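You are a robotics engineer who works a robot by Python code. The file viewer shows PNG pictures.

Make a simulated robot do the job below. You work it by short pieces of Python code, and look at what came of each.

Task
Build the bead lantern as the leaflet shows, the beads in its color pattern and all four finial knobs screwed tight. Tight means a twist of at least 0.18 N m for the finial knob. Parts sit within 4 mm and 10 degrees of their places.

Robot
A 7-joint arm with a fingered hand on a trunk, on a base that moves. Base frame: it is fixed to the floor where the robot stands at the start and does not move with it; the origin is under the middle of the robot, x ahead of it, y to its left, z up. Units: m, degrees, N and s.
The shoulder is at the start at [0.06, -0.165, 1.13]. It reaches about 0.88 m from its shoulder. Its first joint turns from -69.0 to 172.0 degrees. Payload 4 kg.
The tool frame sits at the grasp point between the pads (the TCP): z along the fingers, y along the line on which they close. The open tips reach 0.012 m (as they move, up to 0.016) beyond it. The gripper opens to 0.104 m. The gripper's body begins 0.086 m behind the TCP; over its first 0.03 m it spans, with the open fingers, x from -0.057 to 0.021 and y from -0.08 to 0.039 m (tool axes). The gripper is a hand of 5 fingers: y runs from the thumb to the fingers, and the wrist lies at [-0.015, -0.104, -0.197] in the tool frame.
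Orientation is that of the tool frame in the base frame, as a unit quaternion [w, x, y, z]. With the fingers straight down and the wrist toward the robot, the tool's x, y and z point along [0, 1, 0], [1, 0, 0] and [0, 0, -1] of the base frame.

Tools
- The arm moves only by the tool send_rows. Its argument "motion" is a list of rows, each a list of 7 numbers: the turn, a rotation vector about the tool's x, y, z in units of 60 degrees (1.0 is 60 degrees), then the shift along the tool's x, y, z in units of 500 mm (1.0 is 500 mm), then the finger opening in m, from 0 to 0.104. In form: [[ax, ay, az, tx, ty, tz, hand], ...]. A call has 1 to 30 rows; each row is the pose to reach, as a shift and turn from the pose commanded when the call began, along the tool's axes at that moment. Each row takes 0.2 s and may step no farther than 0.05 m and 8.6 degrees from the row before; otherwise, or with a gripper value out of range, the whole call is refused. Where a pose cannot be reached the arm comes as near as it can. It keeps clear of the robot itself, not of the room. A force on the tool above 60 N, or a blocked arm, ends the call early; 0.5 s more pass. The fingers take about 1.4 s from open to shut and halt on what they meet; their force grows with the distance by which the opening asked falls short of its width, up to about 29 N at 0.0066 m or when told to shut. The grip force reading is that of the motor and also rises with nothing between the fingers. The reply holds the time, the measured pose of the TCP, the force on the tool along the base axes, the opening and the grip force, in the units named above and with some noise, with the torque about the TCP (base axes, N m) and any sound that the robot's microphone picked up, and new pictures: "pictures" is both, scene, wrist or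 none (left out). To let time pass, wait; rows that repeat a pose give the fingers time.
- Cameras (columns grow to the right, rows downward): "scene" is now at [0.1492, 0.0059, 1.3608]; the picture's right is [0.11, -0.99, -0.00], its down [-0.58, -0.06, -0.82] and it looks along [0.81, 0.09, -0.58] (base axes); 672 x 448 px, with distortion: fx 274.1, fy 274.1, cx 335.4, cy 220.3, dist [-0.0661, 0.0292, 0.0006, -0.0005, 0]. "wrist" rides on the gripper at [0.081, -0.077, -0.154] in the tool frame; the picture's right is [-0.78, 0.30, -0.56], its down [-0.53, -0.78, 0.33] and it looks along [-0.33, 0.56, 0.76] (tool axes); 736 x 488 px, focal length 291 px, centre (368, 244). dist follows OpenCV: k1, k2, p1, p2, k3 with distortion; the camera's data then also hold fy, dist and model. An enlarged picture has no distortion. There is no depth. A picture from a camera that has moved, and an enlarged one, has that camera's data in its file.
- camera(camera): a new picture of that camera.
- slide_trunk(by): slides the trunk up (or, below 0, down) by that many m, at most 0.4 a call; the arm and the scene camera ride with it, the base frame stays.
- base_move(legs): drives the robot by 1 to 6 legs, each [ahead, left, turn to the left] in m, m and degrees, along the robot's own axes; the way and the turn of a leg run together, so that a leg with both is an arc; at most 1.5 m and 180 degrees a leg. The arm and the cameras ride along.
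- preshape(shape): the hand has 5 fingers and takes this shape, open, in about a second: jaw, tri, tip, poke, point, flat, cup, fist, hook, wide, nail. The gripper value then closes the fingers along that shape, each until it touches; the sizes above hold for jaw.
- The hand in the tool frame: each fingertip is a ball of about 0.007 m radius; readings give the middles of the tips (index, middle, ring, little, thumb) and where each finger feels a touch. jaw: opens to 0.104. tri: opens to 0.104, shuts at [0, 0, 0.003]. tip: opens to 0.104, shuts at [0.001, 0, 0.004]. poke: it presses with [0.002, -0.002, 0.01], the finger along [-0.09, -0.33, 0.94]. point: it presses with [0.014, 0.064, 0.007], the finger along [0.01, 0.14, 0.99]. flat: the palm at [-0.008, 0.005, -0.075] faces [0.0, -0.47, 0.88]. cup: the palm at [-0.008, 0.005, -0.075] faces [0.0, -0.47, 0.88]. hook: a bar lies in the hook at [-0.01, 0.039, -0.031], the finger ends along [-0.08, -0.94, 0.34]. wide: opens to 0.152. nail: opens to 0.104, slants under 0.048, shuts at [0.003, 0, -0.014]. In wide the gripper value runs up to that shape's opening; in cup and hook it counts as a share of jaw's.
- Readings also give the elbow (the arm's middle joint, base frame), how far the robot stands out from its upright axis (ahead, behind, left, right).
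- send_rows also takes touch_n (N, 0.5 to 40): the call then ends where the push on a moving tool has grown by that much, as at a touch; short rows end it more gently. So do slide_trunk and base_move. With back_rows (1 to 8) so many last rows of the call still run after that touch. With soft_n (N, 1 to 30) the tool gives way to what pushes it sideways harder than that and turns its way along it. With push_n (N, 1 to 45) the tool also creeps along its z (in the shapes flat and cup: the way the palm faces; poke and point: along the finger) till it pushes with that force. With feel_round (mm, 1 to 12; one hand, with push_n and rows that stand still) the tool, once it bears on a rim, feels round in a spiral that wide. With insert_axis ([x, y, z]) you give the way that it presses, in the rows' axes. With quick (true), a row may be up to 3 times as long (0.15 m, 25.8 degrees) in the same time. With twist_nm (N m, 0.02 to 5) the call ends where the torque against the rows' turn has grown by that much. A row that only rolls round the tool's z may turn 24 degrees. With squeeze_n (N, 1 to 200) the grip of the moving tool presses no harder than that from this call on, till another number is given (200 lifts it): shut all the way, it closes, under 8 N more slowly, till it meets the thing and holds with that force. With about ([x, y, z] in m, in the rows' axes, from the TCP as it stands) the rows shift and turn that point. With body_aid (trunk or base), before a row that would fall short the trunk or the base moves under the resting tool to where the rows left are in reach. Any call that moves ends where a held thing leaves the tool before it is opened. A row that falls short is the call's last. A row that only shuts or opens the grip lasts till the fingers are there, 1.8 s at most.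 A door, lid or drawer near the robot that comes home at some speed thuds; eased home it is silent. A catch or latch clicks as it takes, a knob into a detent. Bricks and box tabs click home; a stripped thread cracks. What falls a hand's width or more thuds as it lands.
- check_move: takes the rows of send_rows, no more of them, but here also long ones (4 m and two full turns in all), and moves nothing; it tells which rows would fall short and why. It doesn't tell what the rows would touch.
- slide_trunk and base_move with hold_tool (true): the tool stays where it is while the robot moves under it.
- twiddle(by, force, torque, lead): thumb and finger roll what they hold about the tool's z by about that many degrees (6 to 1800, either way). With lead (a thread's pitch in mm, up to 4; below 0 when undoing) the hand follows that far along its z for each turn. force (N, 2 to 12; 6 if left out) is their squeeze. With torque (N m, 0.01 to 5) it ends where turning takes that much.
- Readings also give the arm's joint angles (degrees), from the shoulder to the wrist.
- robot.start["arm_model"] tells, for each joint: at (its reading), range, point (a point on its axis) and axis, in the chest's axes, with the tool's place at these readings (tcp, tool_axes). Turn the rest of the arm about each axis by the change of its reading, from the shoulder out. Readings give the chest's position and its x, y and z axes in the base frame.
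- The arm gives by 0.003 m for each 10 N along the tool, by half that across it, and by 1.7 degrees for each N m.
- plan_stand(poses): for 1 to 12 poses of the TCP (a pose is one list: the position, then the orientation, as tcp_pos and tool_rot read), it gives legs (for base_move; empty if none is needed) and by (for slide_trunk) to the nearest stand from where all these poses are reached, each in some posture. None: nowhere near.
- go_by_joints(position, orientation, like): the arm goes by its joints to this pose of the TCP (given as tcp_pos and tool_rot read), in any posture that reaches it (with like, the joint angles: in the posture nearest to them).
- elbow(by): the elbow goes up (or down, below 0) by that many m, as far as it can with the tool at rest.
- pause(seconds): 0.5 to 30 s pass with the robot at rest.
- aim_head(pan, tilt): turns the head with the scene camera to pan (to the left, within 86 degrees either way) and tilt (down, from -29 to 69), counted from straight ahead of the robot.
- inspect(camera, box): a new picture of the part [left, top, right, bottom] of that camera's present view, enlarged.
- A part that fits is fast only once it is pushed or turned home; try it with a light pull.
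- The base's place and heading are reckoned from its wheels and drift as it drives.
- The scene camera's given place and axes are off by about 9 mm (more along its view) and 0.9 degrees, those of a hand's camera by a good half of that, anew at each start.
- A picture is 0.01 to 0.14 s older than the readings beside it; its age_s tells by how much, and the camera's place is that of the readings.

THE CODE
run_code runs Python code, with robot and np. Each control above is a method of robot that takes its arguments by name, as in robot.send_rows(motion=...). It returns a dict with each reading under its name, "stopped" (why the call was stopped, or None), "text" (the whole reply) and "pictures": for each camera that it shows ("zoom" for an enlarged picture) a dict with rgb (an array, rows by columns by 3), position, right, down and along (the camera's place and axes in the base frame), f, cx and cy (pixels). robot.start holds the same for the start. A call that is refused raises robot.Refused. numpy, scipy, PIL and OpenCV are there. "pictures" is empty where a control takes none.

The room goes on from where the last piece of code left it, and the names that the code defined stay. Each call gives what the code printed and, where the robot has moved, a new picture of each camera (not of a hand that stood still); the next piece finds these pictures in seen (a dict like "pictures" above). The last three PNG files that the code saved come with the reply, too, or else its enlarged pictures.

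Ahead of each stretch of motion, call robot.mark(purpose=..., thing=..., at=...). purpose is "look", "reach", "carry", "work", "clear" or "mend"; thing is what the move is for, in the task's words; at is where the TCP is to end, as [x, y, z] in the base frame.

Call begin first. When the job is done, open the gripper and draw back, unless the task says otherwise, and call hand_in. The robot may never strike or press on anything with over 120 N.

Request:
begin()

```text
The code runs in /workdir/runs/start0.
clock: 0.0
tcp_pos: [0.3899, -0.3489, 1.1261]
tool_rot: [-0.001, 0.707, 0.708, 0.0]
ft_force: [0.1, -0.2, 0.3]
moment: [0.01, -0.02, 0.03]
grip_width: 0.1039
gripper_force: 0.0
shape: jaw
fingertips: [[0.0061, 0.0577, 0.0027], [-0.0111, 0.0589, 0.0045], [-0.0284, 0.0592, 0.0005], [-0.0429, 0.0572, -0.0196], [-0.0004, -0.0586, 0.0016]]
joint angles: [26.2, 84.8, 18.0, 122.3, 89.4, -98.9, 30.8]
elbow: [0.0917, -0.5029, 1.1197]
trunk travel left (down, up): [-0.625, 0.285]
robot x, y, heading: [-0.0015, 0.0012, 0.3]
stands out: [0.465, 0.24, 0.24, 0.578]
chest position: [0.0007, -0.0054, 1.1305]
chest axes: [[1.0, 0.0, -0.0011], [0.0, 1.0, 0.0038], [0.0011, -0.0038, 1.0]]
head pan, tilt: [6.5, 35.4]
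at 0 s; pictures: scene, wrist
```

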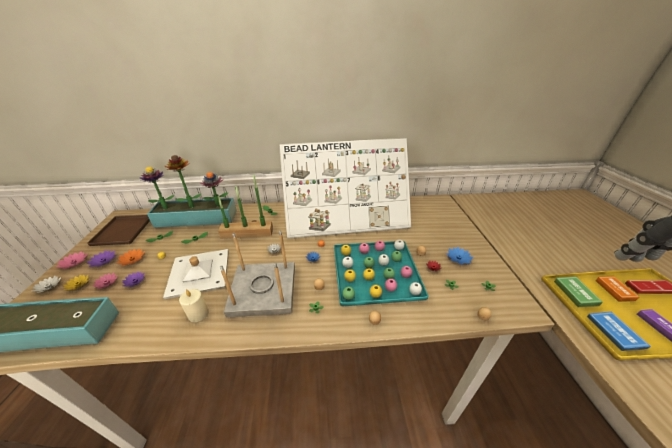

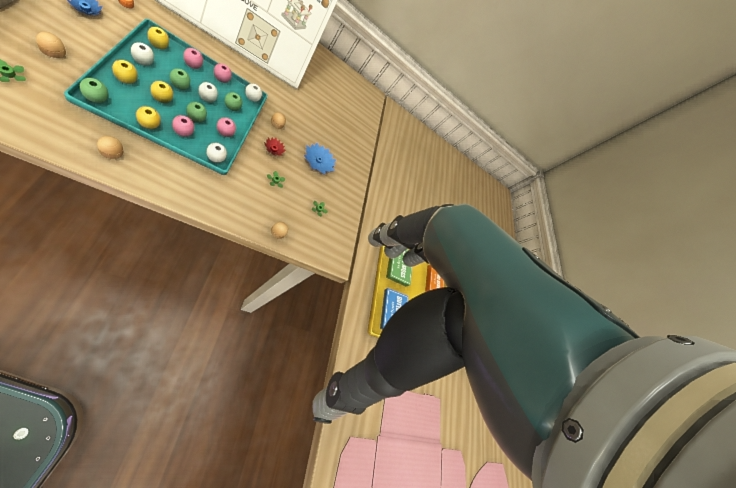

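```python
import numpy as np
from PIL import Image
print(robot.start.keys())
for k,v in robot.start.items():
    if k!='pictures': print(k, v)
for c,p in robot.start['pictures'].items():
    print(c, {k:v for k,v in p.items() if k!='rgb'})
def save(p,name):
    Image.fromarray(p['rgb'] if isinstance(p,dict) else p).save(name)
r=robot.inspect(camera='scene',box=[275,135,420,240]); print(r['text']); save(r['pictures']['zoom'],'leaf.png')
r=robot.inspect(camera='scene',box=[150,220,330,340]); save(r['pictures']['zoom'],'base.png')
r=robot.inspect(camera='scene',box=[320,220,510,340]); save(r['pictures']['zoom'],'beads.png')
```

```text
dict_keys(['stopped', 'text', 'clock', 'tcp_pos', 'tool_rot', 'ft_force', 'moment', 'grip_width', 'gripper_force', 'shape', 'fingertips', 'joint angles', 'elbow', 'trunk travel left (down, up)', 'robot x, y, heading', 'stands out', 'chest position', 'chest axes', 'head pan, tilt', 'pictures', 'arm_model'])
stopped None
text clock: 0.0
tcp_pos: [0.3899, -0.3489, 1.1261]
tool_rot: [-0.001, 0.707, 0.708, 0.0]
ft_force: [0.1, -0.2, 0.3]
moment: [0.01, -0.02, 0.03]
grip_width: 0.1039
gripper_force: 0.0
shape: jaw
fingertips: [[0.0061, 0.0577, 0.0027], [-0.0111, 0.0589, 0.0045], [-0.0284, 0.0592, 0.0005], [-0.0429, 0.0572, -0.0196], [-0.0004, -0.0586, 0.0016]]
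joint angles: [26.2, 84.8, 18.0, 122.3, 89.4, -98.9, 30.8]
elbow: [0.0917, -0.5029, 1.1197]
trunk travel left (down, up): [-0.625, 0.285]
robot x, y, heading: [-0.0015, 0.0012, 0.3]
stands out: [0.465, 0.24, 0.24, 0.578]
chest position: [0.0007, -0.0054, 1.1305]
chest axes: [[1.0, 0.0, -0.0011], [0.0, 1.0, 0.0038], [0.0011, -0.0038, 1.0]]
head pan, tilt: [6.5, 35.4]
clock 0.0
tcp_pos [0.3899, -0.3489, 1.1261]
tool_rot [-0.001, 0.707, 0.708, 0.0]
ft_force [0.1, -0.2, 0.3]
moment [0.01, -0.02, 0.03]
grip_width 0.1039
gripper_force 0.0
shape jaw
fingertips [[0.0061, 0.0577, 0.0027], [-0.0111, 0.0589, 0.0045], [-0.0284, 0.0592, 0.0005], [-0.0429, 0.0572, -0.0196], [-0.0004, -0.0586, 0.0016]]
joint angles [26.2, 84.8, 18.0, 122.3, 89.4, -98.9, 30.8]
elbow [0.0917, -0.5029, 1.1197]
trunk travel left (down, up) [-0.625, 0.285]
robot x, y, heading [-0.0015, 0.0012, 0.3]
stands out [0.465, 0.24, 0.24, 0.578]
chest position [0.0007, -0.0054, 1.1305]
chest axes [[1.0, 0.0, -0.0011], [0.0, 1.0, 0.0038], [0.0011, -0.0038, 1.0]]
head pan, tilt [6.5, 35.4]
arm_model {'at': [26.24, 84.78, 18.05, 122.27, 89.41, -98.93, 30.84], 'range': [[-66.0, 170.0], [-23.0, 147.0], [-147.0, 147.0], [2.0, 144.0], [-164.0, 164.0], [-115.0, 115.0], [-172.0, 172.0]], 'point': [[0.0587, -0.0907, 0.0003], [0.0587, -0.1607, 0.0006], [0.0629, -0.2623, -0.0074], [0.0868, -0.4999, -0.0119], [0.1549, -0.4648, 0.0589], [0.2818, -0.3538, 0.1964], [0.315, -0.354, 0.1525]], 'axis': [[0.0, -1.0, 0.0038], [-0.8964, -0.0017, -0.4432], [0.0403, -0.9961, -0.0778], [-0.6973, -0.0839, 0.7118], [0.5836, 0.5102, 0.6318], [0.4089, -0.8568, 0.3141], [0.6025, -0.005, -0.7981]], 'slides': [False, False, False, False, False, False, False], 'tcp': [0.3865, -0.34, -0.0008], 'tool_axes': [[0.0002, 1.0, -0.0061], [1.0, -0.0002, 0.0009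], [0.0009, -0.0061, -1.0]]}
scene {'position': array([0.1492, 0.0059, 1.3608]), 'right': array([ 0.1129, -0.9936, -0.0039]), 'down': array([-0.5759, -0.0623, -0.8152]), 'along': array([ 0.8097,  0.0943, -0.5792]), 'f': 274.1, 'cx': 335.4, 'cy': 220.3, 'fy': 274.1, 'dist': array([-0.0661,  0.0292,  0.0006, -0.0005,  0.    ]), 'model': 'radial', 'age_s': 0.03}
wrist {'position': array([ 0.3103, -0.2696,  1.28  ]), 'right': array([ 0.2976, -0.7766,  0.5552]), 'down': array([-0.7778, -0.5345, -0.3307]), 'along': array([ 0.5536, -0.3335, -0.7631]), 'f': 290.9, 'cx': 368.0, 'cy': 244.0, 'age_s': 0.045}
4.22 times; it has an f, cx and cy of its own
at 0 s; pictures: leaf.png, base.png, beads.png
```

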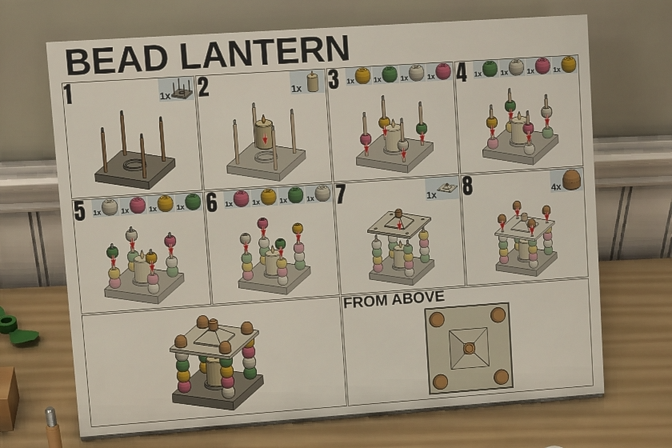

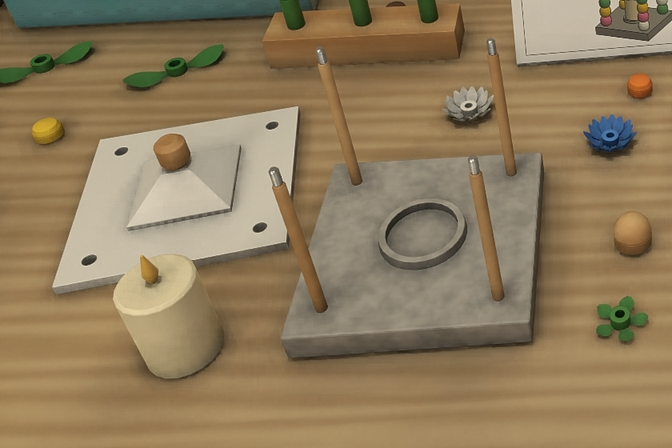

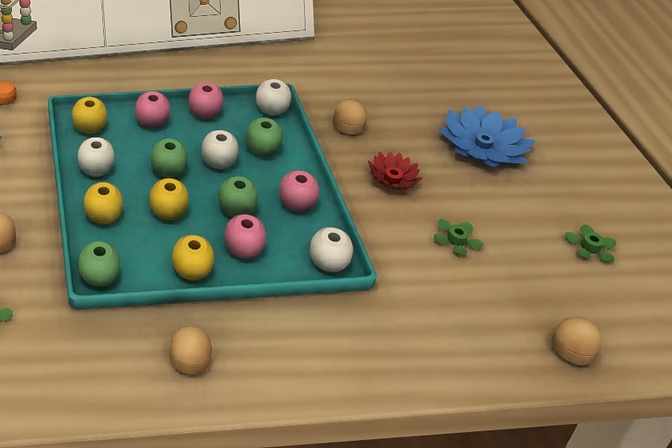

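```python
def zoom(box,name,cam='scene',scale=1):
    r=robot.inspect(camera=cam,box=box); p=r['pictures']['zoom']
    im=Image.fromarray(p['rgb'])
    if scale!=1: im=im.resize((int(im.width*scale),int(im.height*scale)),Image.LANCZOS)
    im.save(name); return p
zoom([340,145,415,185],'l1.png',scale=2)
zoom([282,175,357,212],'l2.png',scale=2)
zoom([295,200,400,238],'l3.png',scale=2)
```

```text
at 0 s; pictures: l1.png, l2.png, l3.png
```

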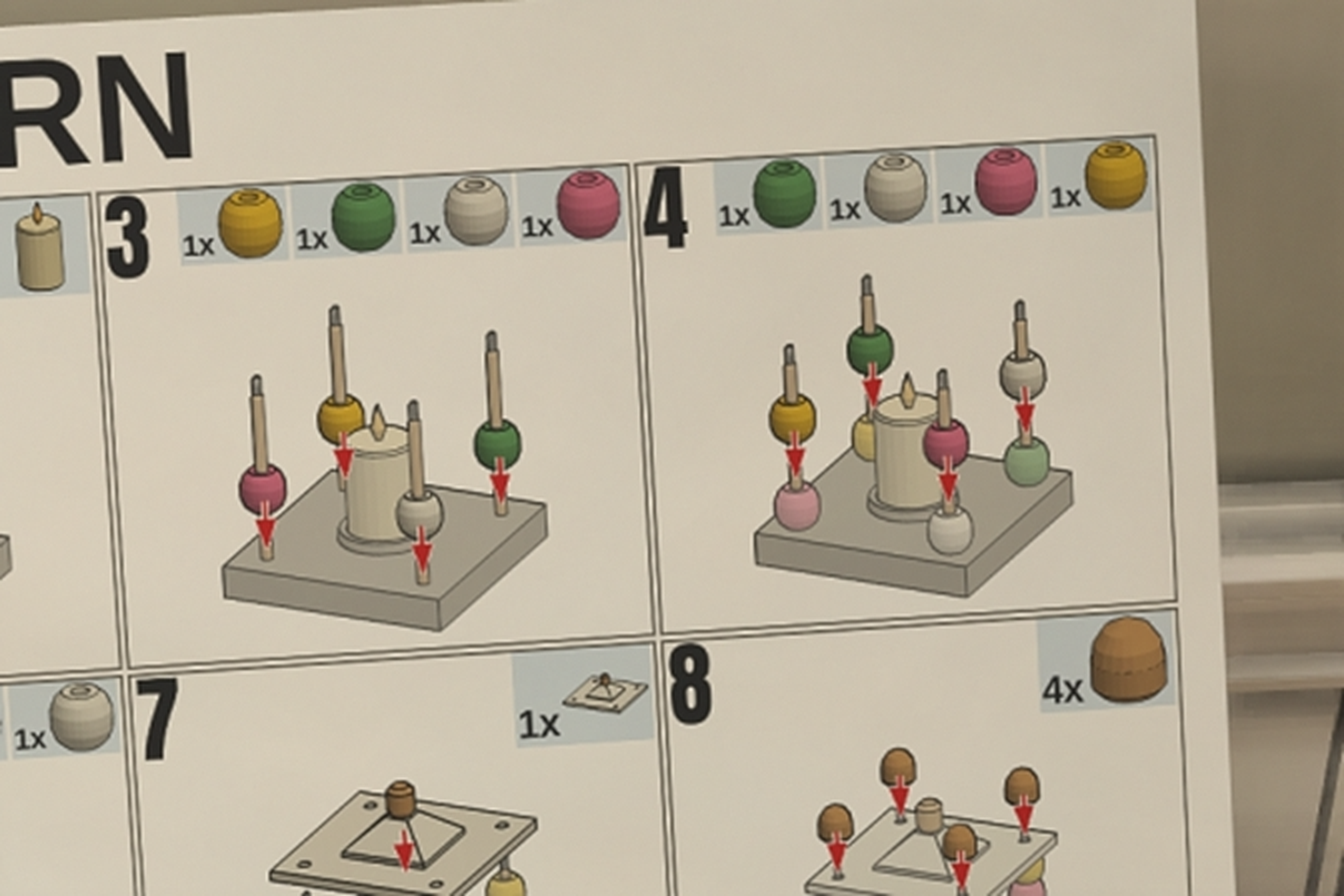

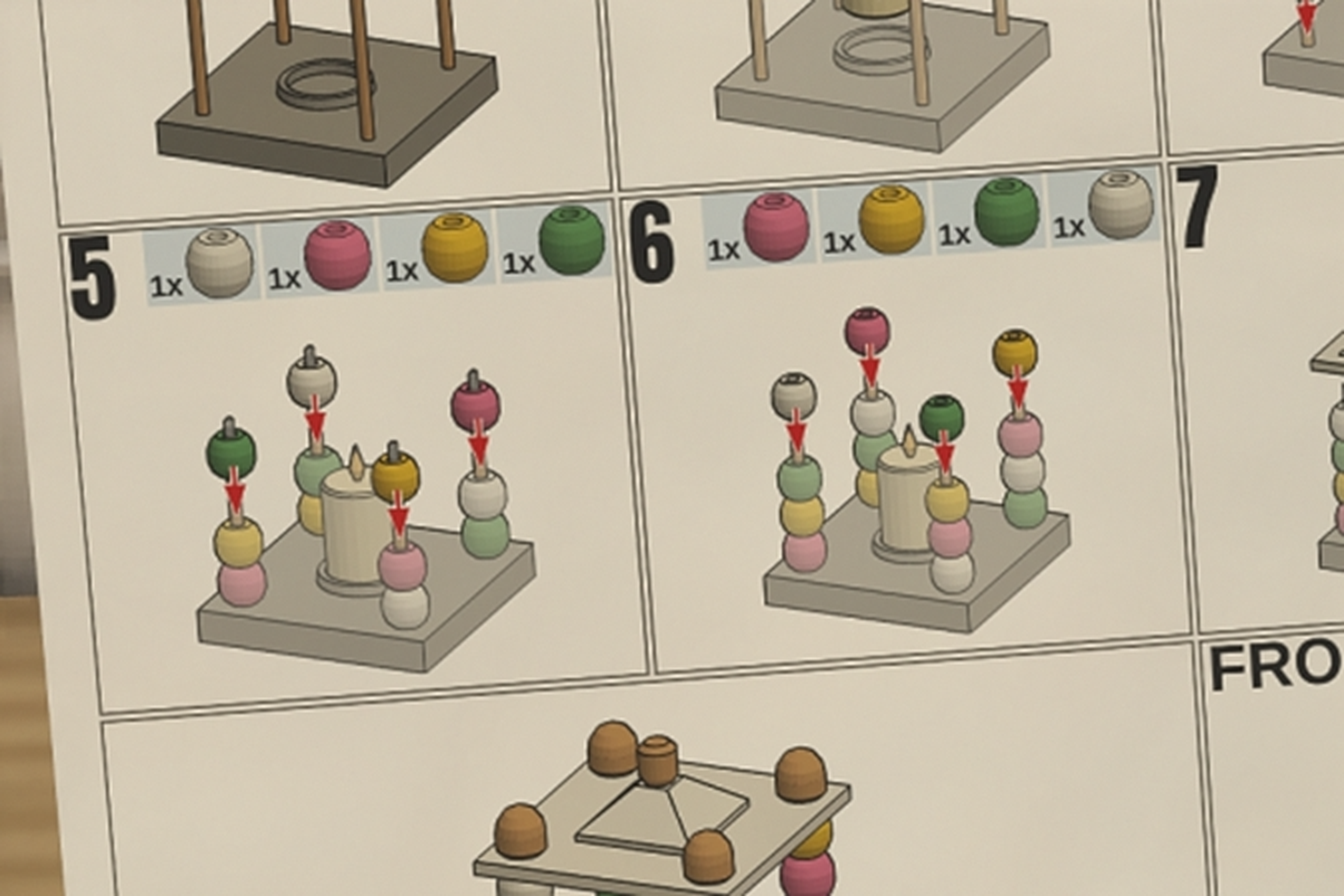

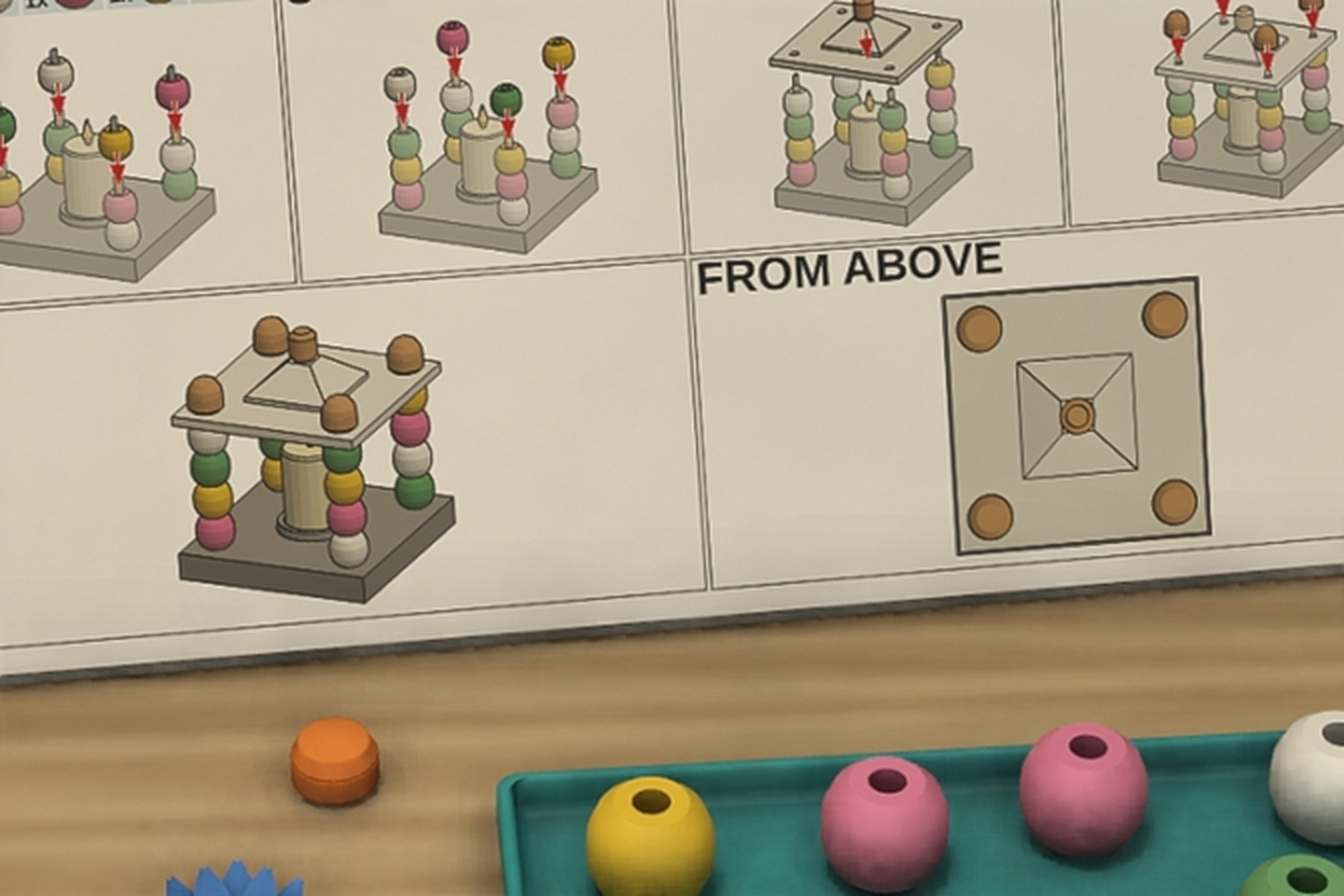

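```python
import cv2, pickle
from scipy.spatial.transform import Rotation as Rot
def q2R(q): return Rot.from_quat([q[1],q[2],q[3],q[0]]).as_matrix()
def R2q(R):
    x,y,z,w=Rot.from_matrix(R).as_quat(); return [w,x,y,z]
def camR(p): return np.array([p['right'],p['down'],p['along']]).T
def ray(p,u,v):
    if 'dist' in p and p.get('dist') is not None and np.any(np.array(p['dist'])!=0):
        K=np.array([[p['f'],0,p['cx']],[0,p.get('fy',p['f']),p['cy']],[0,0,1]])
        x,y=cv2.undistortPoints(np.array([[[u,v]]],float),K,np.array(p['dist'],float))[0,0]
    else:
        x,y=(u-p['cx'])/p['f'],(v-p['cy'])/p.get('fy',p['f'])
    d=camR(p)@np.array([x,y,1.0]); return np.array(p['position'],float),d/np.linalg.norm(d)
def proj(p,X):
    c=camR(p).T@(np.array(X,float)-np.array(p['position']))
    x,y=c[0]/c[2],c[1]/c[2]
    if 'dist' in p and p.get('dist') is not None:
        k1,k2,p1,p2,k3=p['dist']; r2=x*x+y*y; k=1+k1*r2+k2*r2**2+k3*r2**3
        x,y=x*k+2*p1*x*y+p2*(r2+2*x*x), y*k+p1*(r2+2*y*y)+2*p2*x*y
    return np.array([p['f']*x+p['cx'],p.get('fy',p['f'])*y+p['cy']])
def onz(p,u,v,z):
    o,d=ray(p,u,v); return o+d*(z-o[2])/d[2]
def tri(rays):
    A=np.zeros((3,3));b=np.zeros(3)
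    for o,d in rays:
        M=np.eye(3)-np.outer(d,d);A+=M;b+=M@o
    X=np.linalg.solve(A,b)
    return X,[np.linalg.norm((np.eye(3)-np.outer(d,d))@(X-o)) for o,d in rays]
S0b=zoom([325,230,437,305],'s0b.png')
W0b=zoom([60,10,300,170],'w0b.png',cam='wrist')
for p in (S0b,W0b): print({k:v for k,v in p.items() if k!='rgb'}, p['rgb'].shape)
```

```text
{'position': array([0.1492, 0.0059, 1.3608]), 'right': array([ 0.1129, -0.9936, -0.0039]), 'down': array([-0.5759, -0.0623, -0.8152]), 'along': array([ 0.8097,  0.0943, -0.5792]), 'f': 1611.6, 'cx': 63.7, 'cy': -57.1, 'age_s': 0.03} (448, 672, 3)
{'position': array([ 0.3103, -0.2696,  1.28  ]), 'right': array([ 0.2976, -0.7766,  0.5552]), 'down': array([-0.7778, -0.5345, -0.3307]), 'along': array([ 0.5536, -0.3335, -0.7631]), 'f': 887.3, 'cx': 941.4, 'cy': 713.7, 'age_s': 0.045} (488, 736, 3)
at 0 s; pictures: s0b.png, w0b.png
```

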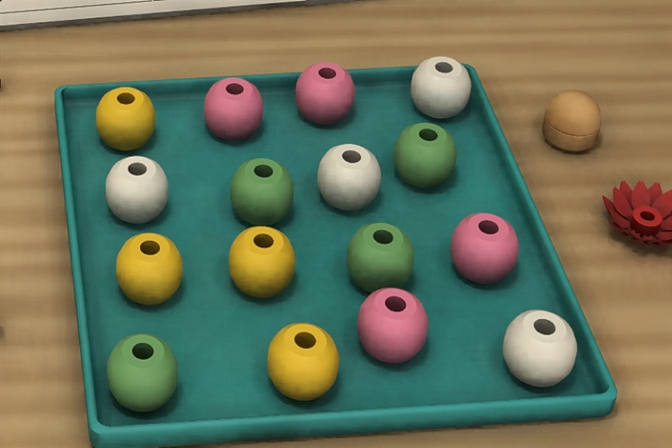

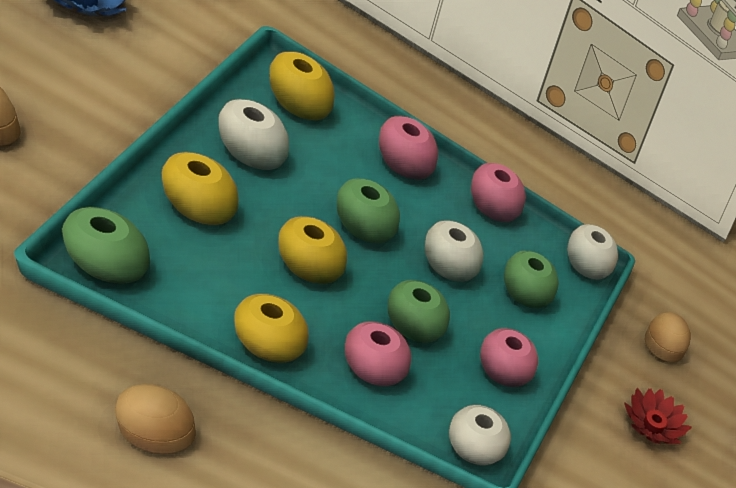

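```python
names=['Y1','P1','P2','W1','W2','G1','W3','G2','Y2','Y3','G3','P3','G4','Y4','P4','W4']
sp=[(126,98),(234.5,89),(327,73),(444,67),(137,169),(263.5,171),(351.5,156.5),(428,134.5),(150,247),(263,240.5),(383.5,236.5),(488.5,227),(143,351),(305,340),(395.5,303.5),(544,327)]
wp=[(302.5,65.5),(411,129.5),(502.5,175.5),(597.5,236),(253.5,114),(370.5,192.5),(457.5,234.5),(536,264),(198.5,167.5),(314,231.5),(421.5,295),(514,343),(103,224),(271.5,311),(380,337.5),(484,421)]
def refine_hole(p,uv,rad=14):
    im=p['rgb'].astype(float); u,v=uv
    u0,v0=int(round(u)),int(round(v))
    g=im.max(2)
    sub=g[v0-rad:v0+rad+1,u0-rad:u0+rad+1]
    c=g[v0-2:v0+3,u0-2:u0+3].mean()
    hi=np.percentile(sub,70)
    m=(sub<(c*0.4+hi*0.6)).astype(np.uint8)
    n,lab=cv2.connectedComponents(m)
    l=lab[rad,rad]
    ys,xs=np.nonzero(lab==l)
    return np.array([xs.mean()+u0-rad,ys.mean()+v0-rad]),xs.max()-xs.min()+1
for n,a,b in zip(names,sp,wp):
    a2,wa=refine_hole(S0b,a);b2,wb=refine_hole(W0b,b)
    X,e=tri([ray(S0b,*a),ray(W0b,*b)])
    print(n,np.round(X,4),np.round(e[0]*1000,1),np.round(a2-a,1),np.round(b2-b,1),wa, round(wa*np.dot(X-S0b['position'],S0b['along'])/S0b['f']*1000,1))
```

```text
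Y1 [0.7776 0.0467 0.811 ] 3.8 [-0.7  0.1] [-0.1 -0.1] 18 9.3
P1 [ 0.7913 -0.0088  0.8103] 4.0 [-0.2 -0.4] [-0.3 -0.2] 18 9.4
P2 [ 0.8096 -0.0569  0.8099] 4.3 [-0.3 -0.1] [-0.6 -0. ] 18 9.5
W1 [ 0.8189 -0.1181  0.8113] 4.6 [-0.6  0. ] [0.3 0.6] 18 9.5
W2 [0.7247 0.0369 0.8118] 3.8 [-0.3 -0.3] [-0.4 -0.3] 19 9.3
G1 [ 0.7295 -0.0246  0.812 ] 4.0 [-0.5 -0.3] [-0.5  0. ] 19 9.3
W3 [ 0.7441 -0.0676  0.8119] 4.4 [-0.4 -0.3] [-0.4 -0.3] 19 9.3
G2 [ 0.7646 -0.1062  0.8114] 4.7 [-0.2  0. ] [-0.5 -0.1] 19 9.5
Y2 [0.6714 0.0268 0.8139] 3.9 [-0.6  0.4] [0.1 0.4] 20 9.2
Y3 [ 0.6818 -0.025   0.813 ] 4.1 [ 0.1 -0.1] [-0.6  0.1] 21 9.7
G3 [ 0.6888 -0.0805  0.814 ] 4.5 [-0.9  0.1] [-0.2 -0.3] 20 9.3
P3 [ 0.7005 -0.1295  0.8135] 4.7 [-0.5 -0.2] [-0.5 -0.2] 21 9.8
G4 [0.6097 0.0254 0.8149] 3.6 [-0.6 -0.2] [-0.5  0.5] 22 9.4
Y4 [ 0.6225 -0.0439  0.8149] 4.3 [-0.4 -0.2] [-0.1 -0.6] 22 9.5
P4 [ 0.6473 -0.0838  0.8151] 4.5 [-0.5  0.1] [0. 0.] 21 9.3
W4 [ 0.6404 -0.1473  0.8152] 4.7 [ 0.2 -0.6] [-0.4 -0. ] 22 9.5
at 0 s; pictures: none, as the robot has not moved
```

```python
S0c=zoom([205,225,317,325],'s0c.png',scale=2)
S0d=zoom([150,240,240,330],'s0d.png',scale=2)
S0e=zoom([300,235,510,335],'s0e.png',scale=2)
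for p in (S0c,S0d,S0e): print({k:v for k,v in p.items() if k in('f','cx','cy')}, p['rgb'].shape)
```

```text
{'f': 1202.3, 'cx': 667.9, 'cy': -20.6} (448, 672, 3)
{'f': 1318.7, 'cx': 1026.3, 'cy': -95.5} (448, 672, 3)
{'f': 853.4, 'cx': 111.3, 'cy': 17.1} (448, 672, 3)
at 0 s; pictures: s0c.png, s0d.png, s0e.png
```

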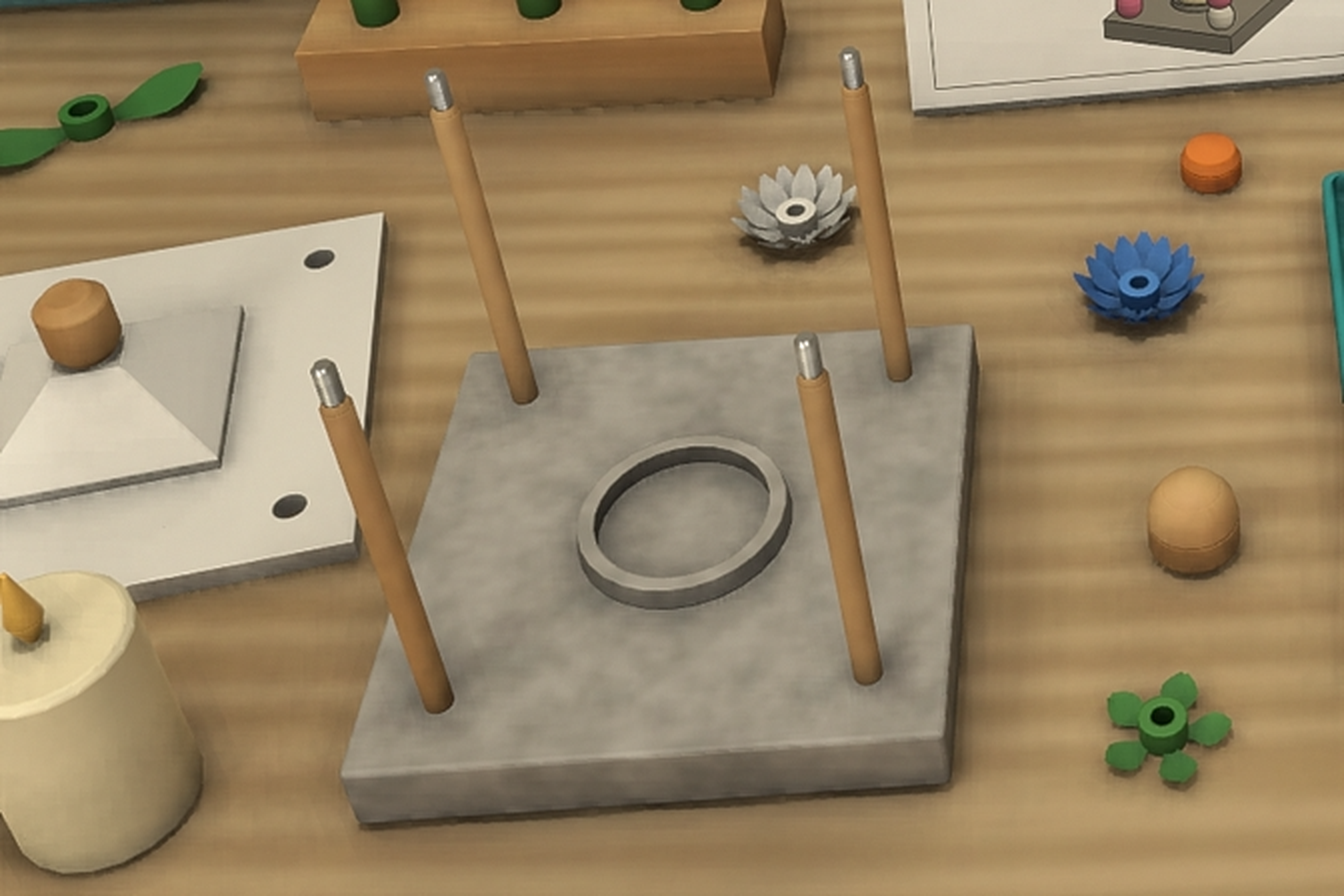

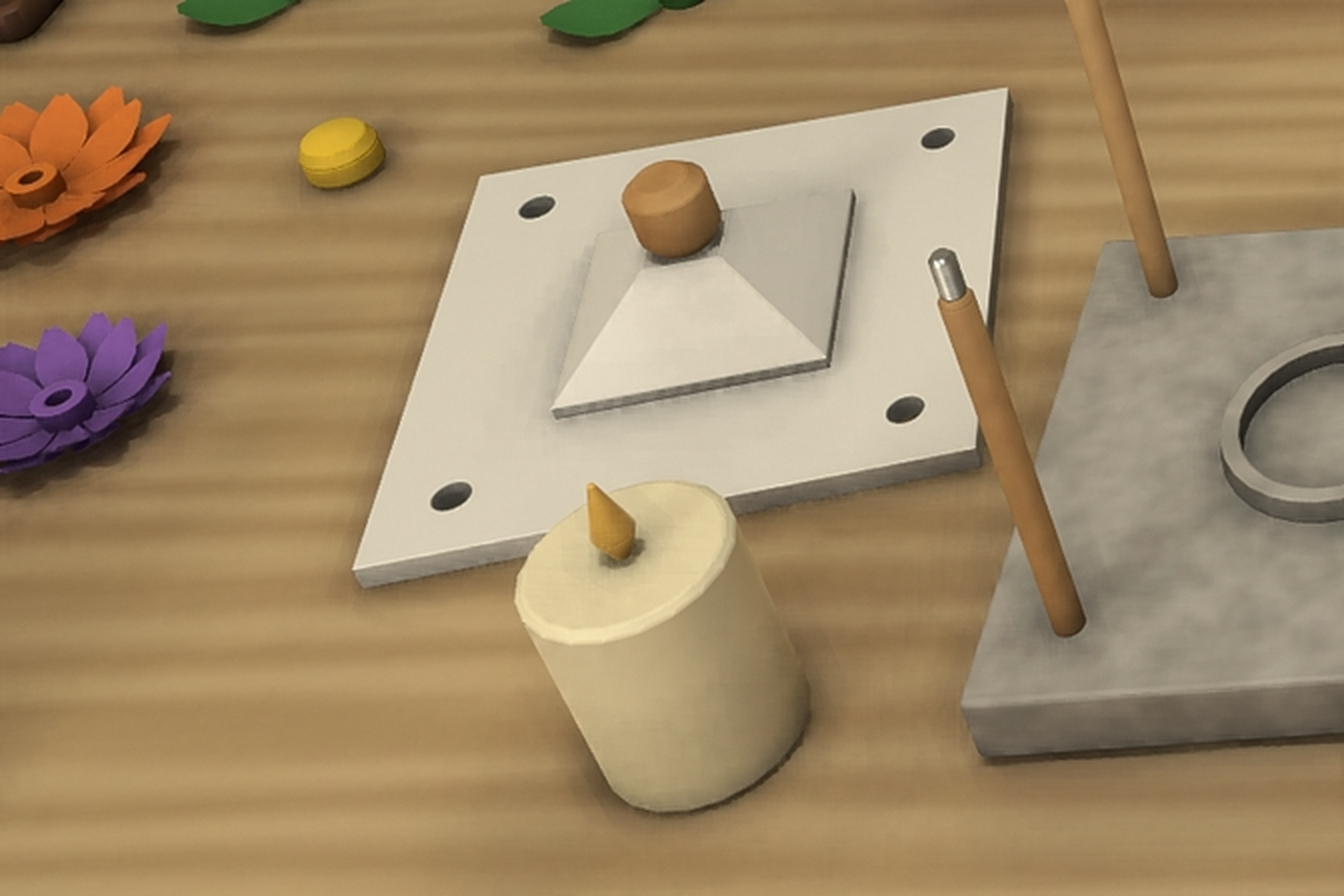

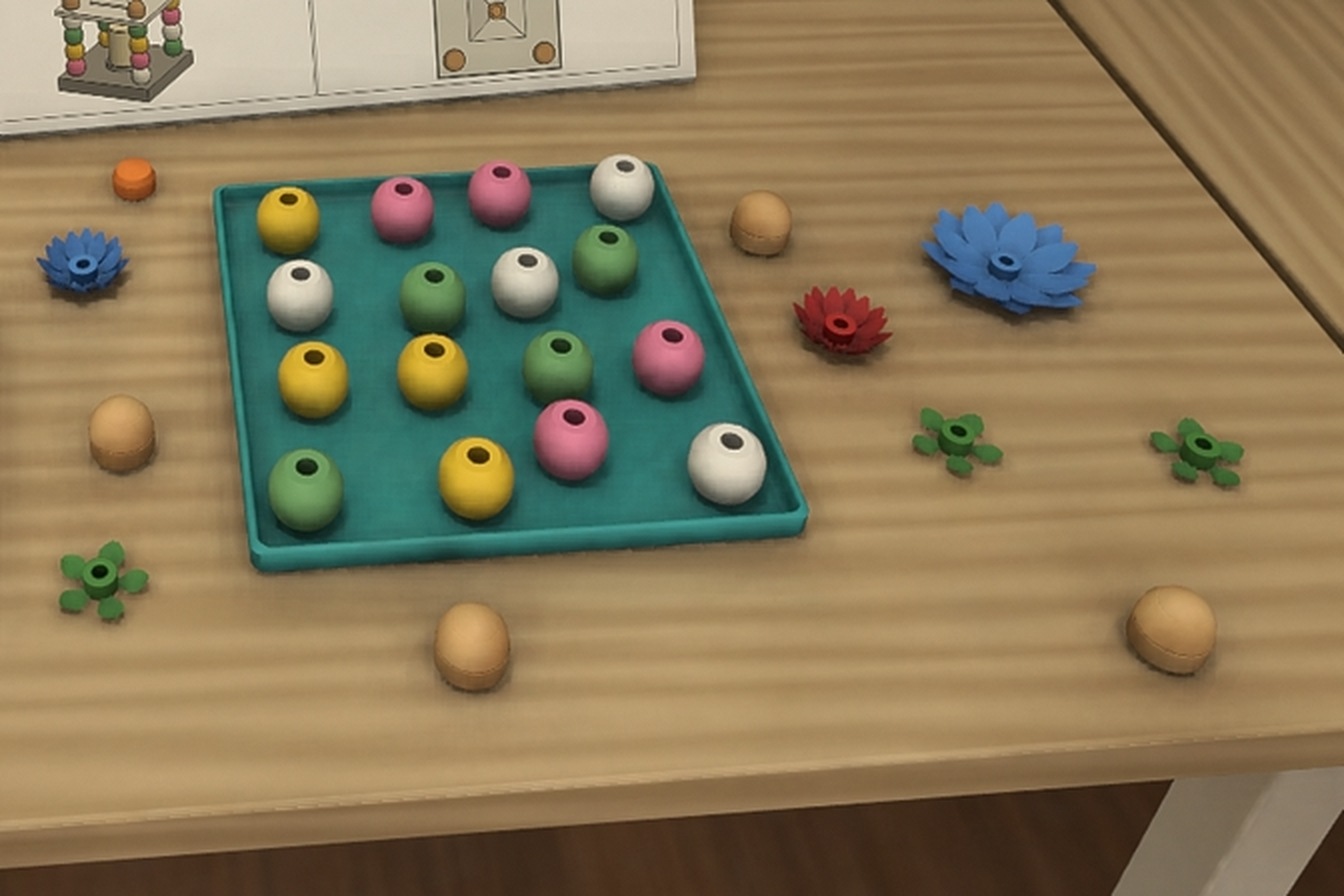

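```python
zt=0.782
h=lambda a:(a[0]/2,a[1]/2)
def P(p,a,z): return np.round(onz(p,*h(a),z),4)
print('base bottom corners',P(S0c,(362,823),zt),P(S0c,(947,782),zt))
for zb in (0.798,0.802):
    print('top corners',[P(S0c,a,zb) for a in [(343,775),(945,736),(972,326),(472,353)]])
zb=0.800
feet={'FL':(438,702),'FR':(867,674),'BR':(899,373),'BL':(525,395)}
tips={'FL':(323,366),'FR':(806,340),'BR':(849,54),'BL':(435,76)}
for k in feet:
    F=P(S0c,feet[k],zb); o,d=ray(S0c,*h(tips[k]))
    X,e=tri([(o,d),(F,np.array([0,0,1.]))]); print(k,F,np.round(X,4),e)
print('ring',P(S0c,(684,513),zb+0.006),P(S0c,(595,535),zb+0.006),P(S0c,(772,493),zb+0.006))
print('roof holes',[P(S0d,a,zt+0.006) for a in [(451,496),(905,409),(937,138),(537,207)]])
print('roof corners',[P(S0d,a,zt+0.006) for a in [(353,570),(978,448),(1007,88),(480,176)]])
print('candle foot',P(S0d,(670,811),zt),P(S0d,(809,700),zt),P(S0d,(612,780),zt))
for z in (0.83,0.84,0.85): print('candle top',P(S0d,(624,560),z),P(S0d,(516,598),z),P(S0d,(735,522),z))
print('knobs',[P(S0e,a,zt+0.008) for a in [(122,443),(473,657),(1171,640),(760,230)]])
print('table edge',P(S0e,(0,832),zt),P(S0e,(1344,730),zt))
print('leaflet bottom',P(S0e,(0,137),zt),P(S0e,(695,80),zt))
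```

```text
base bottom corners [0.5195 0.3212 0.782 ] [0.5503 0.1636 0.782 ]
top corners [array([0.5231, 0.3243, 0.798 ]), array([0.5537, 0.1634, 0.798 ]), array([0.7133, 0.1941, 0.798 ]), array([0.683 , 0.3548, 0.798 ])]
top corners [array([0.5205, 0.3221, 0.802 ]), array([0.5508, 0.1623, 0.802 ]), array([0.7093, 0.1928, 0.802 ]), array([0.6792, 0.3523, 0.802 ])]
FL [0.5477 0.3074 0.8   ] [0.5478 0.3073 0.9315] [np.float64(0.00014311666801661288), np.float64(0.00014311666801674957)]
FR [0.5703 0.19   0.8   ] [0.5703 0.19   0.9312] [np.float64(3.864575104955917e-05), np.float64(3.8645751049557277e-05)]
BR [0.6874 0.2119 0.8   ] [0.6873 0.2121 0.9307] [np.float64(0.0001775377388930212), np.float64(0.00017753773889320424)]
BL [0.6647 0.3289 0.8   ] [0.6647 0.329  0.9303] [np.float64(6.811631850114711e-05), np.float64(6.811631850127395e-05)]
ring [0.6173 0.2589 0.806 ] [0.6061 0.2824 0.806 ] [0.6279 0.2349 0.806 ]
roof holes [array([0.5783, 0.5005, 0.788 ]), array([0.6218, 0.3906, 0.788 ]), array([0.7312, 0.4333, 0.788 ]), array([0.6876, 0.5426, 0.788 ])]
roof corners [array([0.5519, 0.5115, 0.788 ]), array([0.6104, 0.3636, 0.788 ]), array([0.7566, 0.4214, 0.788 ]), array([0.6987, 0.5686, 0.788 ])]
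candle foot [0.4962 0.3919 0.782 ] [0.5306 0.3736 0.782 ] [0.5029 0.4111 0.782 ]
candle top [0.5326 0.4092 0.83  ] [0.5189 0.4292 0.83  ] [0.5469 0.3878 0.83  ]
candle top [0.5254 0.4016 0.84  ] [0.5119 0.4212 0.84  ] [0.5394 0.3806 0.84  ]
candle top [0.5182 0.394  0.85  ] [0.5049 0.4132 0.85  ] [0.5319 0.3734 0.85  ]
knobs [array([0.6396, 0.1076, 0.79  ]), array([ 0.5501, -0.0424,  0.79  ]), array([ 0.5871, -0.3087,  0.79  ]), array([ 0.8091, -0.1852,  0.79  ])]
table edge [0.4663 0.1234 0.782 ] [ 0.5602 -0.3638  0.782 ]
leaflet bottom [0.8502 0.2089 0.782 ] [ 0.9427 -0.1694  0.782 ]
at 0 s; pictures: none, as the robot has not moved
```

```python
def Rtool(yaw,tilt=0.0):
    a=np.radians(yaw); y=np.array([np.cos(a),np.sin(a),0]); z=np.array([0,0,-1.]); x=np.cross(y,z)
    R=np.array([x,y,z]).T
    return R@Rot.from_rotvec([0,np.radians(tilt),0]).as_matrix()
print(Rtool(0))
AM=robot.start['arm_model']
Pn=np.array(AM['point']);Ax=np.array(AM['axis']);Ax/=np.linalg.norm(Ax,axis=1)[:,None];at=np.array(AM['at']);rng=np.array(AM['range'])
def fk(q):
    R=np.eye(3);t=np.zeros(3);pts=[]
    for i in range(7):
        pts.append(R@Pn[i]+t)
        Ri=Rot.from_rotvec(Ax[i]*np.radians(q[i]-at[i])).as_matrix(); ti=Pn[i]-Ri@Pn[i]
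        t=R@ti+t;R=R@Ri
    return R@np.array(AM['tcp'])+t,R@np.array(AM['tool_axes']).T,pts
from scipy.optimize import least_squares
def ik(p,R,q0=None,w=0.002):
    q0=at if q0 is None else q0
    mid=rng.mean(1);hw=(rng[:,1]-rng[:,0])/2
    def f(q):
        a,b,_=fk(q)
        return np.r_[(a-p)*10,Rot.from_matrix(b@R.T).as_rotvec(),w*((q-mid)/hw)**3*5]
    s=least_squares(f,np.clip(q0,rng[:,0]+1,rng[:,1]-1),bounds=(rng[:,0],rng[:,1]))
    return s.x,np.linalg.norm(s.fun[:6]),fk(s.x)[2][3]
T={'candle':(0.518,0.394,0.84),'ring':(0.617,0.259,0.94),'FL':(0.548,0.307,0.96),'FR':(0.57,0.19,0.96),'BL':(0.665,0.329,0.96),'roof':(0.655,0.467,0.82),'W1':(0.82,-0.118,0.8),'Y1':(0.778,0.047,0.8),'G4':(0.61,0.025,0.8),'W4':(0.64,-0.147,0.8),'k3':(0.587,-0.309,0.79),'k4':(0.809,-0.185,0.79)}
def evalstand(sx,sy,hd,cz,yaws=(-30,10,35,60)):
    Rb=Rot.from_euler('z',hd,degrees=True).as_matrix()
    for k,p in T.items():
        s=k
        for yaw in yaws:
            q,e,el=ik(Rb.T@(np.array(p)-[sx,sy,cz]),Rb.T@Rtool(yaw))
            m=np.minimum(q-rng[:,0],rng[:,1]-q)
            s+=f' | y{yaw}: e{e:.2f} m{m.min():.0f}(j{m.argmin()+1}) el{q[3]:.0f} ez{el[2]+cz:.2f}'
        print(s)
evalstand(0.12,0.22,10,1.13)
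print()
evalstand(0.12,0.22,10,1.23)
print(robot.plan_stand(poses=[list(p)+R2q(Rtool(30)) for p in T.values()])['text'])
```

```text
[[ 0.  1.  0.]
 [ 1.  0.  0.]
 [ 0.  0. -1.]]
candle | y-30: e0.05 m0(j2) el108 ez0.83 | y10: e0.00 m25(j4) el119 ez1.11 | y35: e0.00 m22(j4) el122 ez1.05 | y60: e0.00 m24(j4) el120 ez1.01
ring | y-30: e0.00 m23(j6) el115 ez1.24 | y10: e0.00 m20(j4) el124 ez1.16 | y35: e0.00 m22(j4) el122 ez1.11 | y60: e0.00 m28(j4) el116 ez1.09
FL | y-30: e0.00 m24(j6) el119 ez1.30 | y10: e0.00 m14(j4) el130 ez1.22 | y35: e0.00 m13(j4) el131 ez1.16 | y60: e0.00 m18(j4) el126 ez1.11
FR | y-30: e0.00 m13(j4) el131 ez1.25 | y10: e0.00 m7(j4) el137 ez1.16 | y35: e0.00 m9(j4) el135 ez1.12 | y60: e0.00 m16(j4) el128 ez1.10
BL | y-30: e0.00 m24(j6) el97 ez1.24 | y10: e0.00 m35(j6) el107 ez1.17 | y35: e0.00 m37(j4) el107 ez1.13 | y60: e0.00 m43(j4) el101 ez1.10
roof | y-30: e0.00 m15(j2) el68 ez1.09 | y10: e0.00 m29(j2) el85 ez1.05 | y35: e0.00 m35(j2) el87 ez1.02 | y60: e0.00 m37(j2) el84 ez1.00
W1 | y-30: e0.00 m52(j6) el73 ez1.04 | y10: e0.00 m64(j6) el66 ez1.01 | y35: e0.00 m49(j4) el51 ez1.00 | y60: e0.00 m18(j4) el20 ez1.04
Y1 | y-30: e0.00 m37(j6) el91 ez1.04 | y10: e0.00 m54(j4) el90 ez1.02 | y35: e0.00 m61(j4) el83 ez1.01 | y60: e0.00 m51(j6) el70 ez1.00
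G4 | y-30: e0.00 m18(j4) el126 ez1.06 | y10: e0.00 m19(j4) el125 ez1.07 | y35: e0.00 m26(j4) el118 ez1.08 | y60: e0.00 m35(j4) el109 ez1.04
W4 | y-30: e0.00 m32(j4) el112 ez1.12 | y10: e0.00 m40(j4) el104 ez0.95 | y35: e0.00 m50(j4) el94 ez0.98 | y60: e0.00 m45(j6) el82 ez1.01
k3 | y-30: e0.00 m43(j2) el97 ez1.20 | y10: e0.00 m44(j6) el83 ez0.93 | y35: e0.00 m39(j6) el70 ez0.98 | y60: e0.00 m31(j6) el54 ez1.03
k4 | y-30: e0.00 m58(j6) el68 ez1.03 | y10: e0.00 m56(j4) el58 ez1.00 | y35: e0.00 m36(j4) el38 ez1.01 | y60: e0.08 m5(j4) el7 ez1.06

candle | y-30: e0.00 m6(j6) el98 ez0.91 | y10: e0.00 m21(j6) el111 ez1.05 | y35: e0.00 m30(j4) el114 ez1.01 | y60: e0.00 m32(j4) el112 ez1.01
ring | y-30: e0.00 m20(j6) el113 ez1.24 | y10: e0.00 m23(j4) el121 ez1.16 | y35: e0.00 m24(j4) el120 ez1.13 | y60: e0.00 m30(j4) el114 ez1.12
FL | y-30: e0.00 m20(j6) el118 ez1.30 | y10: e0.00 m16(j4) el128 ez1.21 | y35: e0.00 m15(j4) el129 ez1.15 | y60: e0.00 m19(j4) el125 ez1.13
FR | y-30: e0.00 m14(j4) el130 ez1.26 | y10: e0.00 m8(j4) el136 ez1.17 | y35: e0.00 m11(j4) el133 ez1.15 | y60: e0.00 m18(j4) el126 ez1.14
BL | y-30: e0.00 m23(j6) el96 ez1.25 | y10: e0.00 m36(j6) el106 ez1.18 | y35: e0.00 m38(j4) el106 ez1.14 | y60: e0.00 m44(j4) el100 ez1.13
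roof | y-30: e0.00 m13(j2) el57 ez1.08 | y10: e0.00 m26(j2) el76 ez1.05 | y35: e0.00 m32(j2) el78 ez1.04 | y60: e0.00 m34(j2) el75 ez1.04
W1 | y-30: e0.00 m60(j4) el62 ez1.07 | y10: e0.00 m52(j4) el54 ez1.05 | y35: e0.00 m33(j4) el35 ez1.06 | y60: e0.10 m5(j4) el7 ez1.11
Y1 | y-30: e0.00 m43(j6) el81 ez1.06 | y10: e0.00 m63(j4) el81 ez1.06 | y35: e0.00 m68(j6) el73 ez1.05 | y60: e0.00 m55(j6) el59 ez1.04
G4 | y-30: e0.00 m28(j4) el116 ez1.07 | y10: e0.00 m30(j4) el114 ez1.11 | y35: e0.00 m36(j4) el108 ez1.12 | y60: e0.00 m44(j4) el100 ez1.08
W4 | y-30: e0.00 m42(j4) el102 ez1.14 | y10: e0.00 m50(j4) el94 ez1.01 | y35: e0.00 m57(j1) el84 ez1.04 | y60: e0.00 m48(j6) el72 ez1.06
k3 | y-30: e0.00 m53(j6) el87 ez0.95 | y10: e0.00 m52(j6) el72 ez1.00 | y35: e0.00 m46(j6) el58 ez1.04 | y60: e0.00 m33(j6) el38 ez1.08
k4 | y-30: e0.00 m54(j4) el56 ez1.07 | y10: e0.00 m41(j4) el43 ez1.04 | y35: e0.02 m5(j4) el7 ez1.10 | y60: e0.21 m5(j4) el7 ez1.11
legs: [[0.225, 0.15, 0.0]]
by: 0.0
at 0 s; pictures: scene, wrist
```

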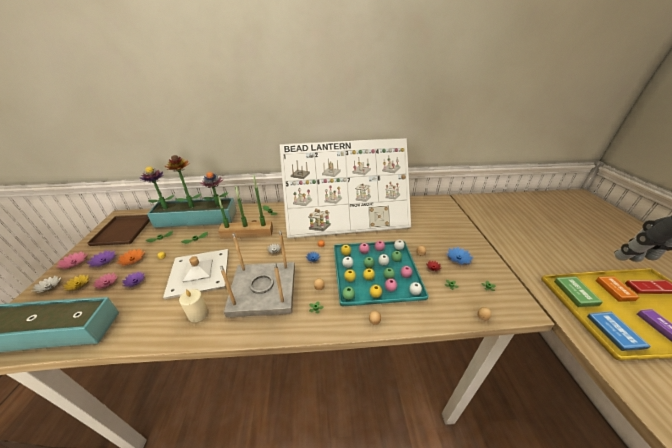

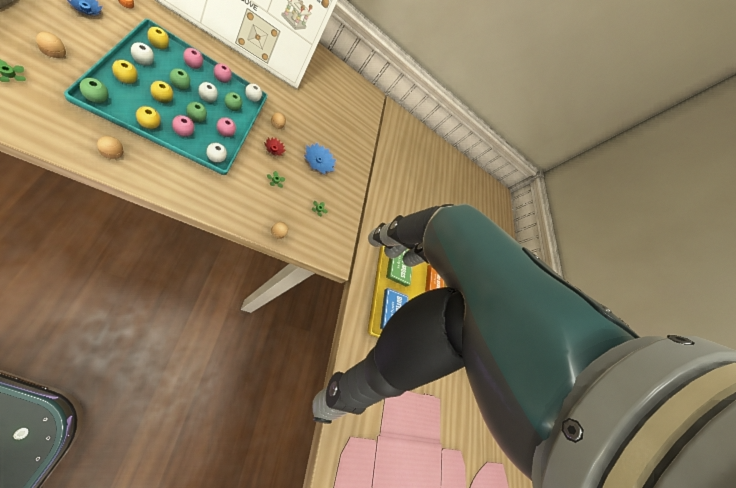

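```python
evalstand(0.08,0.17,10,1.13)
print()
evalstand(0.10,0.18,0,1.13)
```

```text
candle | y-30: e0.00 m16(j2) el91 ez1.15 | y10: e0.00 m28(j6) el105 ez1.10 | y35: e0.00 m35(j4) el109 ez1.05 | y60: e0.00 m37(j4) el107 ez1.01
ring | y-30: e0.00 m24(j6) el102 ez1.23 | y10: e0.00 m33(j4) el111 ez1.16 | y35: e0.00 m33(j4) el111 ez1.11 | y60: e0.00 m39(j4) el105 ez1.09
FL | y-30: e0.00 m24(j6) el105 ez1.28 | y10: e0.00 m27(j4) el117 ez1.21 | y35: e0.00 m26(j4) el118 ez1.16 | y60: e0.00 m30(j4) el114 ez1.11
FR | y-30: e0.00 m22(j6) el119 ez1.26 | y10: e0.00 m18(j4) el126 ez1.17 | y35: e0.00 m19(j4) el125 ez1.12 | y60: e0.00 m26(j4) el118 ez1.10
BL | y-30: e0.00 m23(j6) el80 ez1.22 | y10: e0.00 m37(j6) el93 ez1.16 | y35: e0.00 m46(j6) el93 ez1.12 | y60: e0.00 m49(j2) el87 ez1.10
roof | y-30: e0.00 m2(j2) el41 ez1.06 | y10: e0.00 m19(j2) el65 ez1.04 | y35: e0.00 m24(j2) el69 ez1.03 | y60: e0.00 m26(j2) el65 ez1.02
W1 | y-30: e0.00 m51(j6) el64 ez1.03 | y10: e0.00 m57(j4) el59 ez1.01 | y35: e0.00 m41(j4) el43 ez1.01 | y60: e0.05 m5(j4) el7 ez1.06
Y1 | y-30: e0.00 m37(j6) el79 ez1.04 | y10: e0.00 m57(j6) el81 ez1.01 | y35: e0.00 m61(j6) el73 ez1.00 | y60: e0.00 m51(j6) el60 ez1.00
G4 | y-30: e0.00 m26(j4) el118 ez1.05 | y10: e0.00 m25(j4) el119 ez1.03 | y35: e0.00 m31(j4) el113 ez1.03 | y60: e0.00 m40(j4) el104 ez1.02
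W4 | y-30: e0.00 m36(j4) el108 ez1.07 | y10: e0.00 m42(j4) el102 ez1.09 | y35: e0.00 m51(j4) el93 ez1.02 | y60: e0.00 m48(j6) el81 ez1.01
k3 | y-30: e0.00 m45(j4) el99 ez0.93 | y10: e0.00 m49(j6) el87 ez0.94 | y35: e0.00 m45(j6) el75 ez0.98 | y60: e0.00 m36(j6) el60 ez1.02
k4 | y-30: e0.00 m56(j6) el61 ez1.02 | y10: e0.00 m50(j4) el52 ez1.00 | y35: e0.00 m28(j4) el30 ez1.01 | y60: e0.13 m5(j4) el7 ez1.06

candle | y-30: e0.00 m7(j2) el89 ez1.13 | y10: e0.00 m20(j2) el104 ez1.09 | y35: e0.00 m29(j2) el107 ez1.04 | y60: e0.00 m34(j2) el105 ez1.01
ring | y-30: e0.00 m25(j6) el100 ez1.23 | y10: e0.00 m34(j4) el110 ez1.16 | y35: e0.00 m35(j4) el109 ez1.11 | y60: e0.00 m41(j4) el103 ez1.09
FL | y-30: e0.00 m21(j2) el104 ez1.28 | y10: e0.00 m28(j4) el116 ez1.22 | y35: e0.00 m27(j4) el117 ez1.16 | y60: e0.00 m31(j4) el113 ez1.12
FR | y-30: e0.00 m25(j6) el117 ez1.27 | y10: e0.00 m19(j4) el125 ez1.18 | y35: e0.00 m21(j4) el123 ez1.13 | y60: e0.00 m27(j4) el117 ez1.10
BL | y-30: e0.00 m19(j2) el78 ez1.22 | y10: e0.00 m32(j2) el91 ez1.17 | y35: e0.00 m38(j2) el91 ez1.13 | y60: e0.00 m39(j2) el85 ez1.10
roof | y-30: e0.13 m0(j2) el52 ez1.05 | y10: e0.00 m8(j2) el63 ez1.04 | y35: e0.00 m14(j2) el66 ez1.03 | y60: e0.00 m16(j2) el62 ez1.03
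W1 | y-30: e0.00 m50(j6) el62 ez1.02 | y10: e0.00 m54(j4) el56 ez1.00 | y35: e0.00 m37(j4) el39 ez1.01 | y60: e0.07 m5(j4) el7 ez1.06
Y1 | y-30: e0.00 m37(j6) el77 ez1.03 | y10: e0.00 m56(j6) el79 ez1.00 | y35: e0.00 m58(j2) el71 ez0.99 | y60: e0.00 m50(j6) el57 ez1.00
G4 | y-30: e0.00 m26(j6) el117 ez1.05 | y10: e0.00 m26(j4) el118 ez1.01 | y35: e0.00 m32(j4) el112 ez1.01 | y60: e0.00 m41(j4) el103 ez1.00
W4 | y-30: e0.00 m37(j4) el107 ez1.05 | y10: e0.00 m43(j4) el101 ez1.04 | y35: e0.00 m52(j4) el92 ez1.01 | y60: e0.00 m47(j6) el80 ez1.01
k3 | y-30: e0.00 m46(j4) el98 ez1.09 | y10: e0.00 m58(j4) el86 ez1.00 | y35: e0.00 m49(j6) el74 ez1.00 | y60: e0.00 m36(j6) el59 ez1.02
k4 | y-30: e0.00 m54(j6) el59 ez1.01 | y10: e0.00 m48(j4) el50 ez1.00 | y35: e0.00 m24(j4) el26 ez1.02 | y60: e0.15 m5(j4) el7 ez1.06
at 0 s; pictures: none, as the robot has not moved
```

```python
robot.mark(purpose='reach',thing='candle',at=[0.535,-0.085,1.126])
r=robot.base_move(legs=[[0.106,0.181,10]])
print(r['text'])
```

```text
clock: 2.1
tcp_pos: [0.5322, -0.0911, 1.1257]
tool_rot: [-0.002, 0.645, 0.764, -0.001]
ft_force: [0.1, -0.7, -0.5]
moment: [-0.03, 0.02, -0.01]
grip_width: 0.1039
gripper_force: 0.1
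shape: jaw
fingertips: [[0.0061, 0.0577, 0.0027], [-0.0111, 0.0589, 0.0045], [-0.0284, 0.0592, 0.0005], [-0.0429, 0.0572, -0.0196], [-0.0004, -0.0586, 0.0016]]
joint angles: [26.3, 85.0, 17.8, 122.2, 89.5, -98.7, 30.9]
elbow: [0.2611, -0.2934, 1.116]
trunk travel left (down, up): [-0.625, 0.285]
robot x, y, heading: [0.0883, 0.1824, 9.7]
stands out: [0.466, 0.24, 0.24, 0.577]
chest position: [0.0918, 0.1821, 1.13]
chest axes: [[0.9858, 0.1677, -0.0012], [-0.1677, 0.9858, 0.0035], [0.0018, -0.0032, 1.0]]
head pan, tilt: [6.5, 35.4]
at 2 s; pictures: scene, wrist
```

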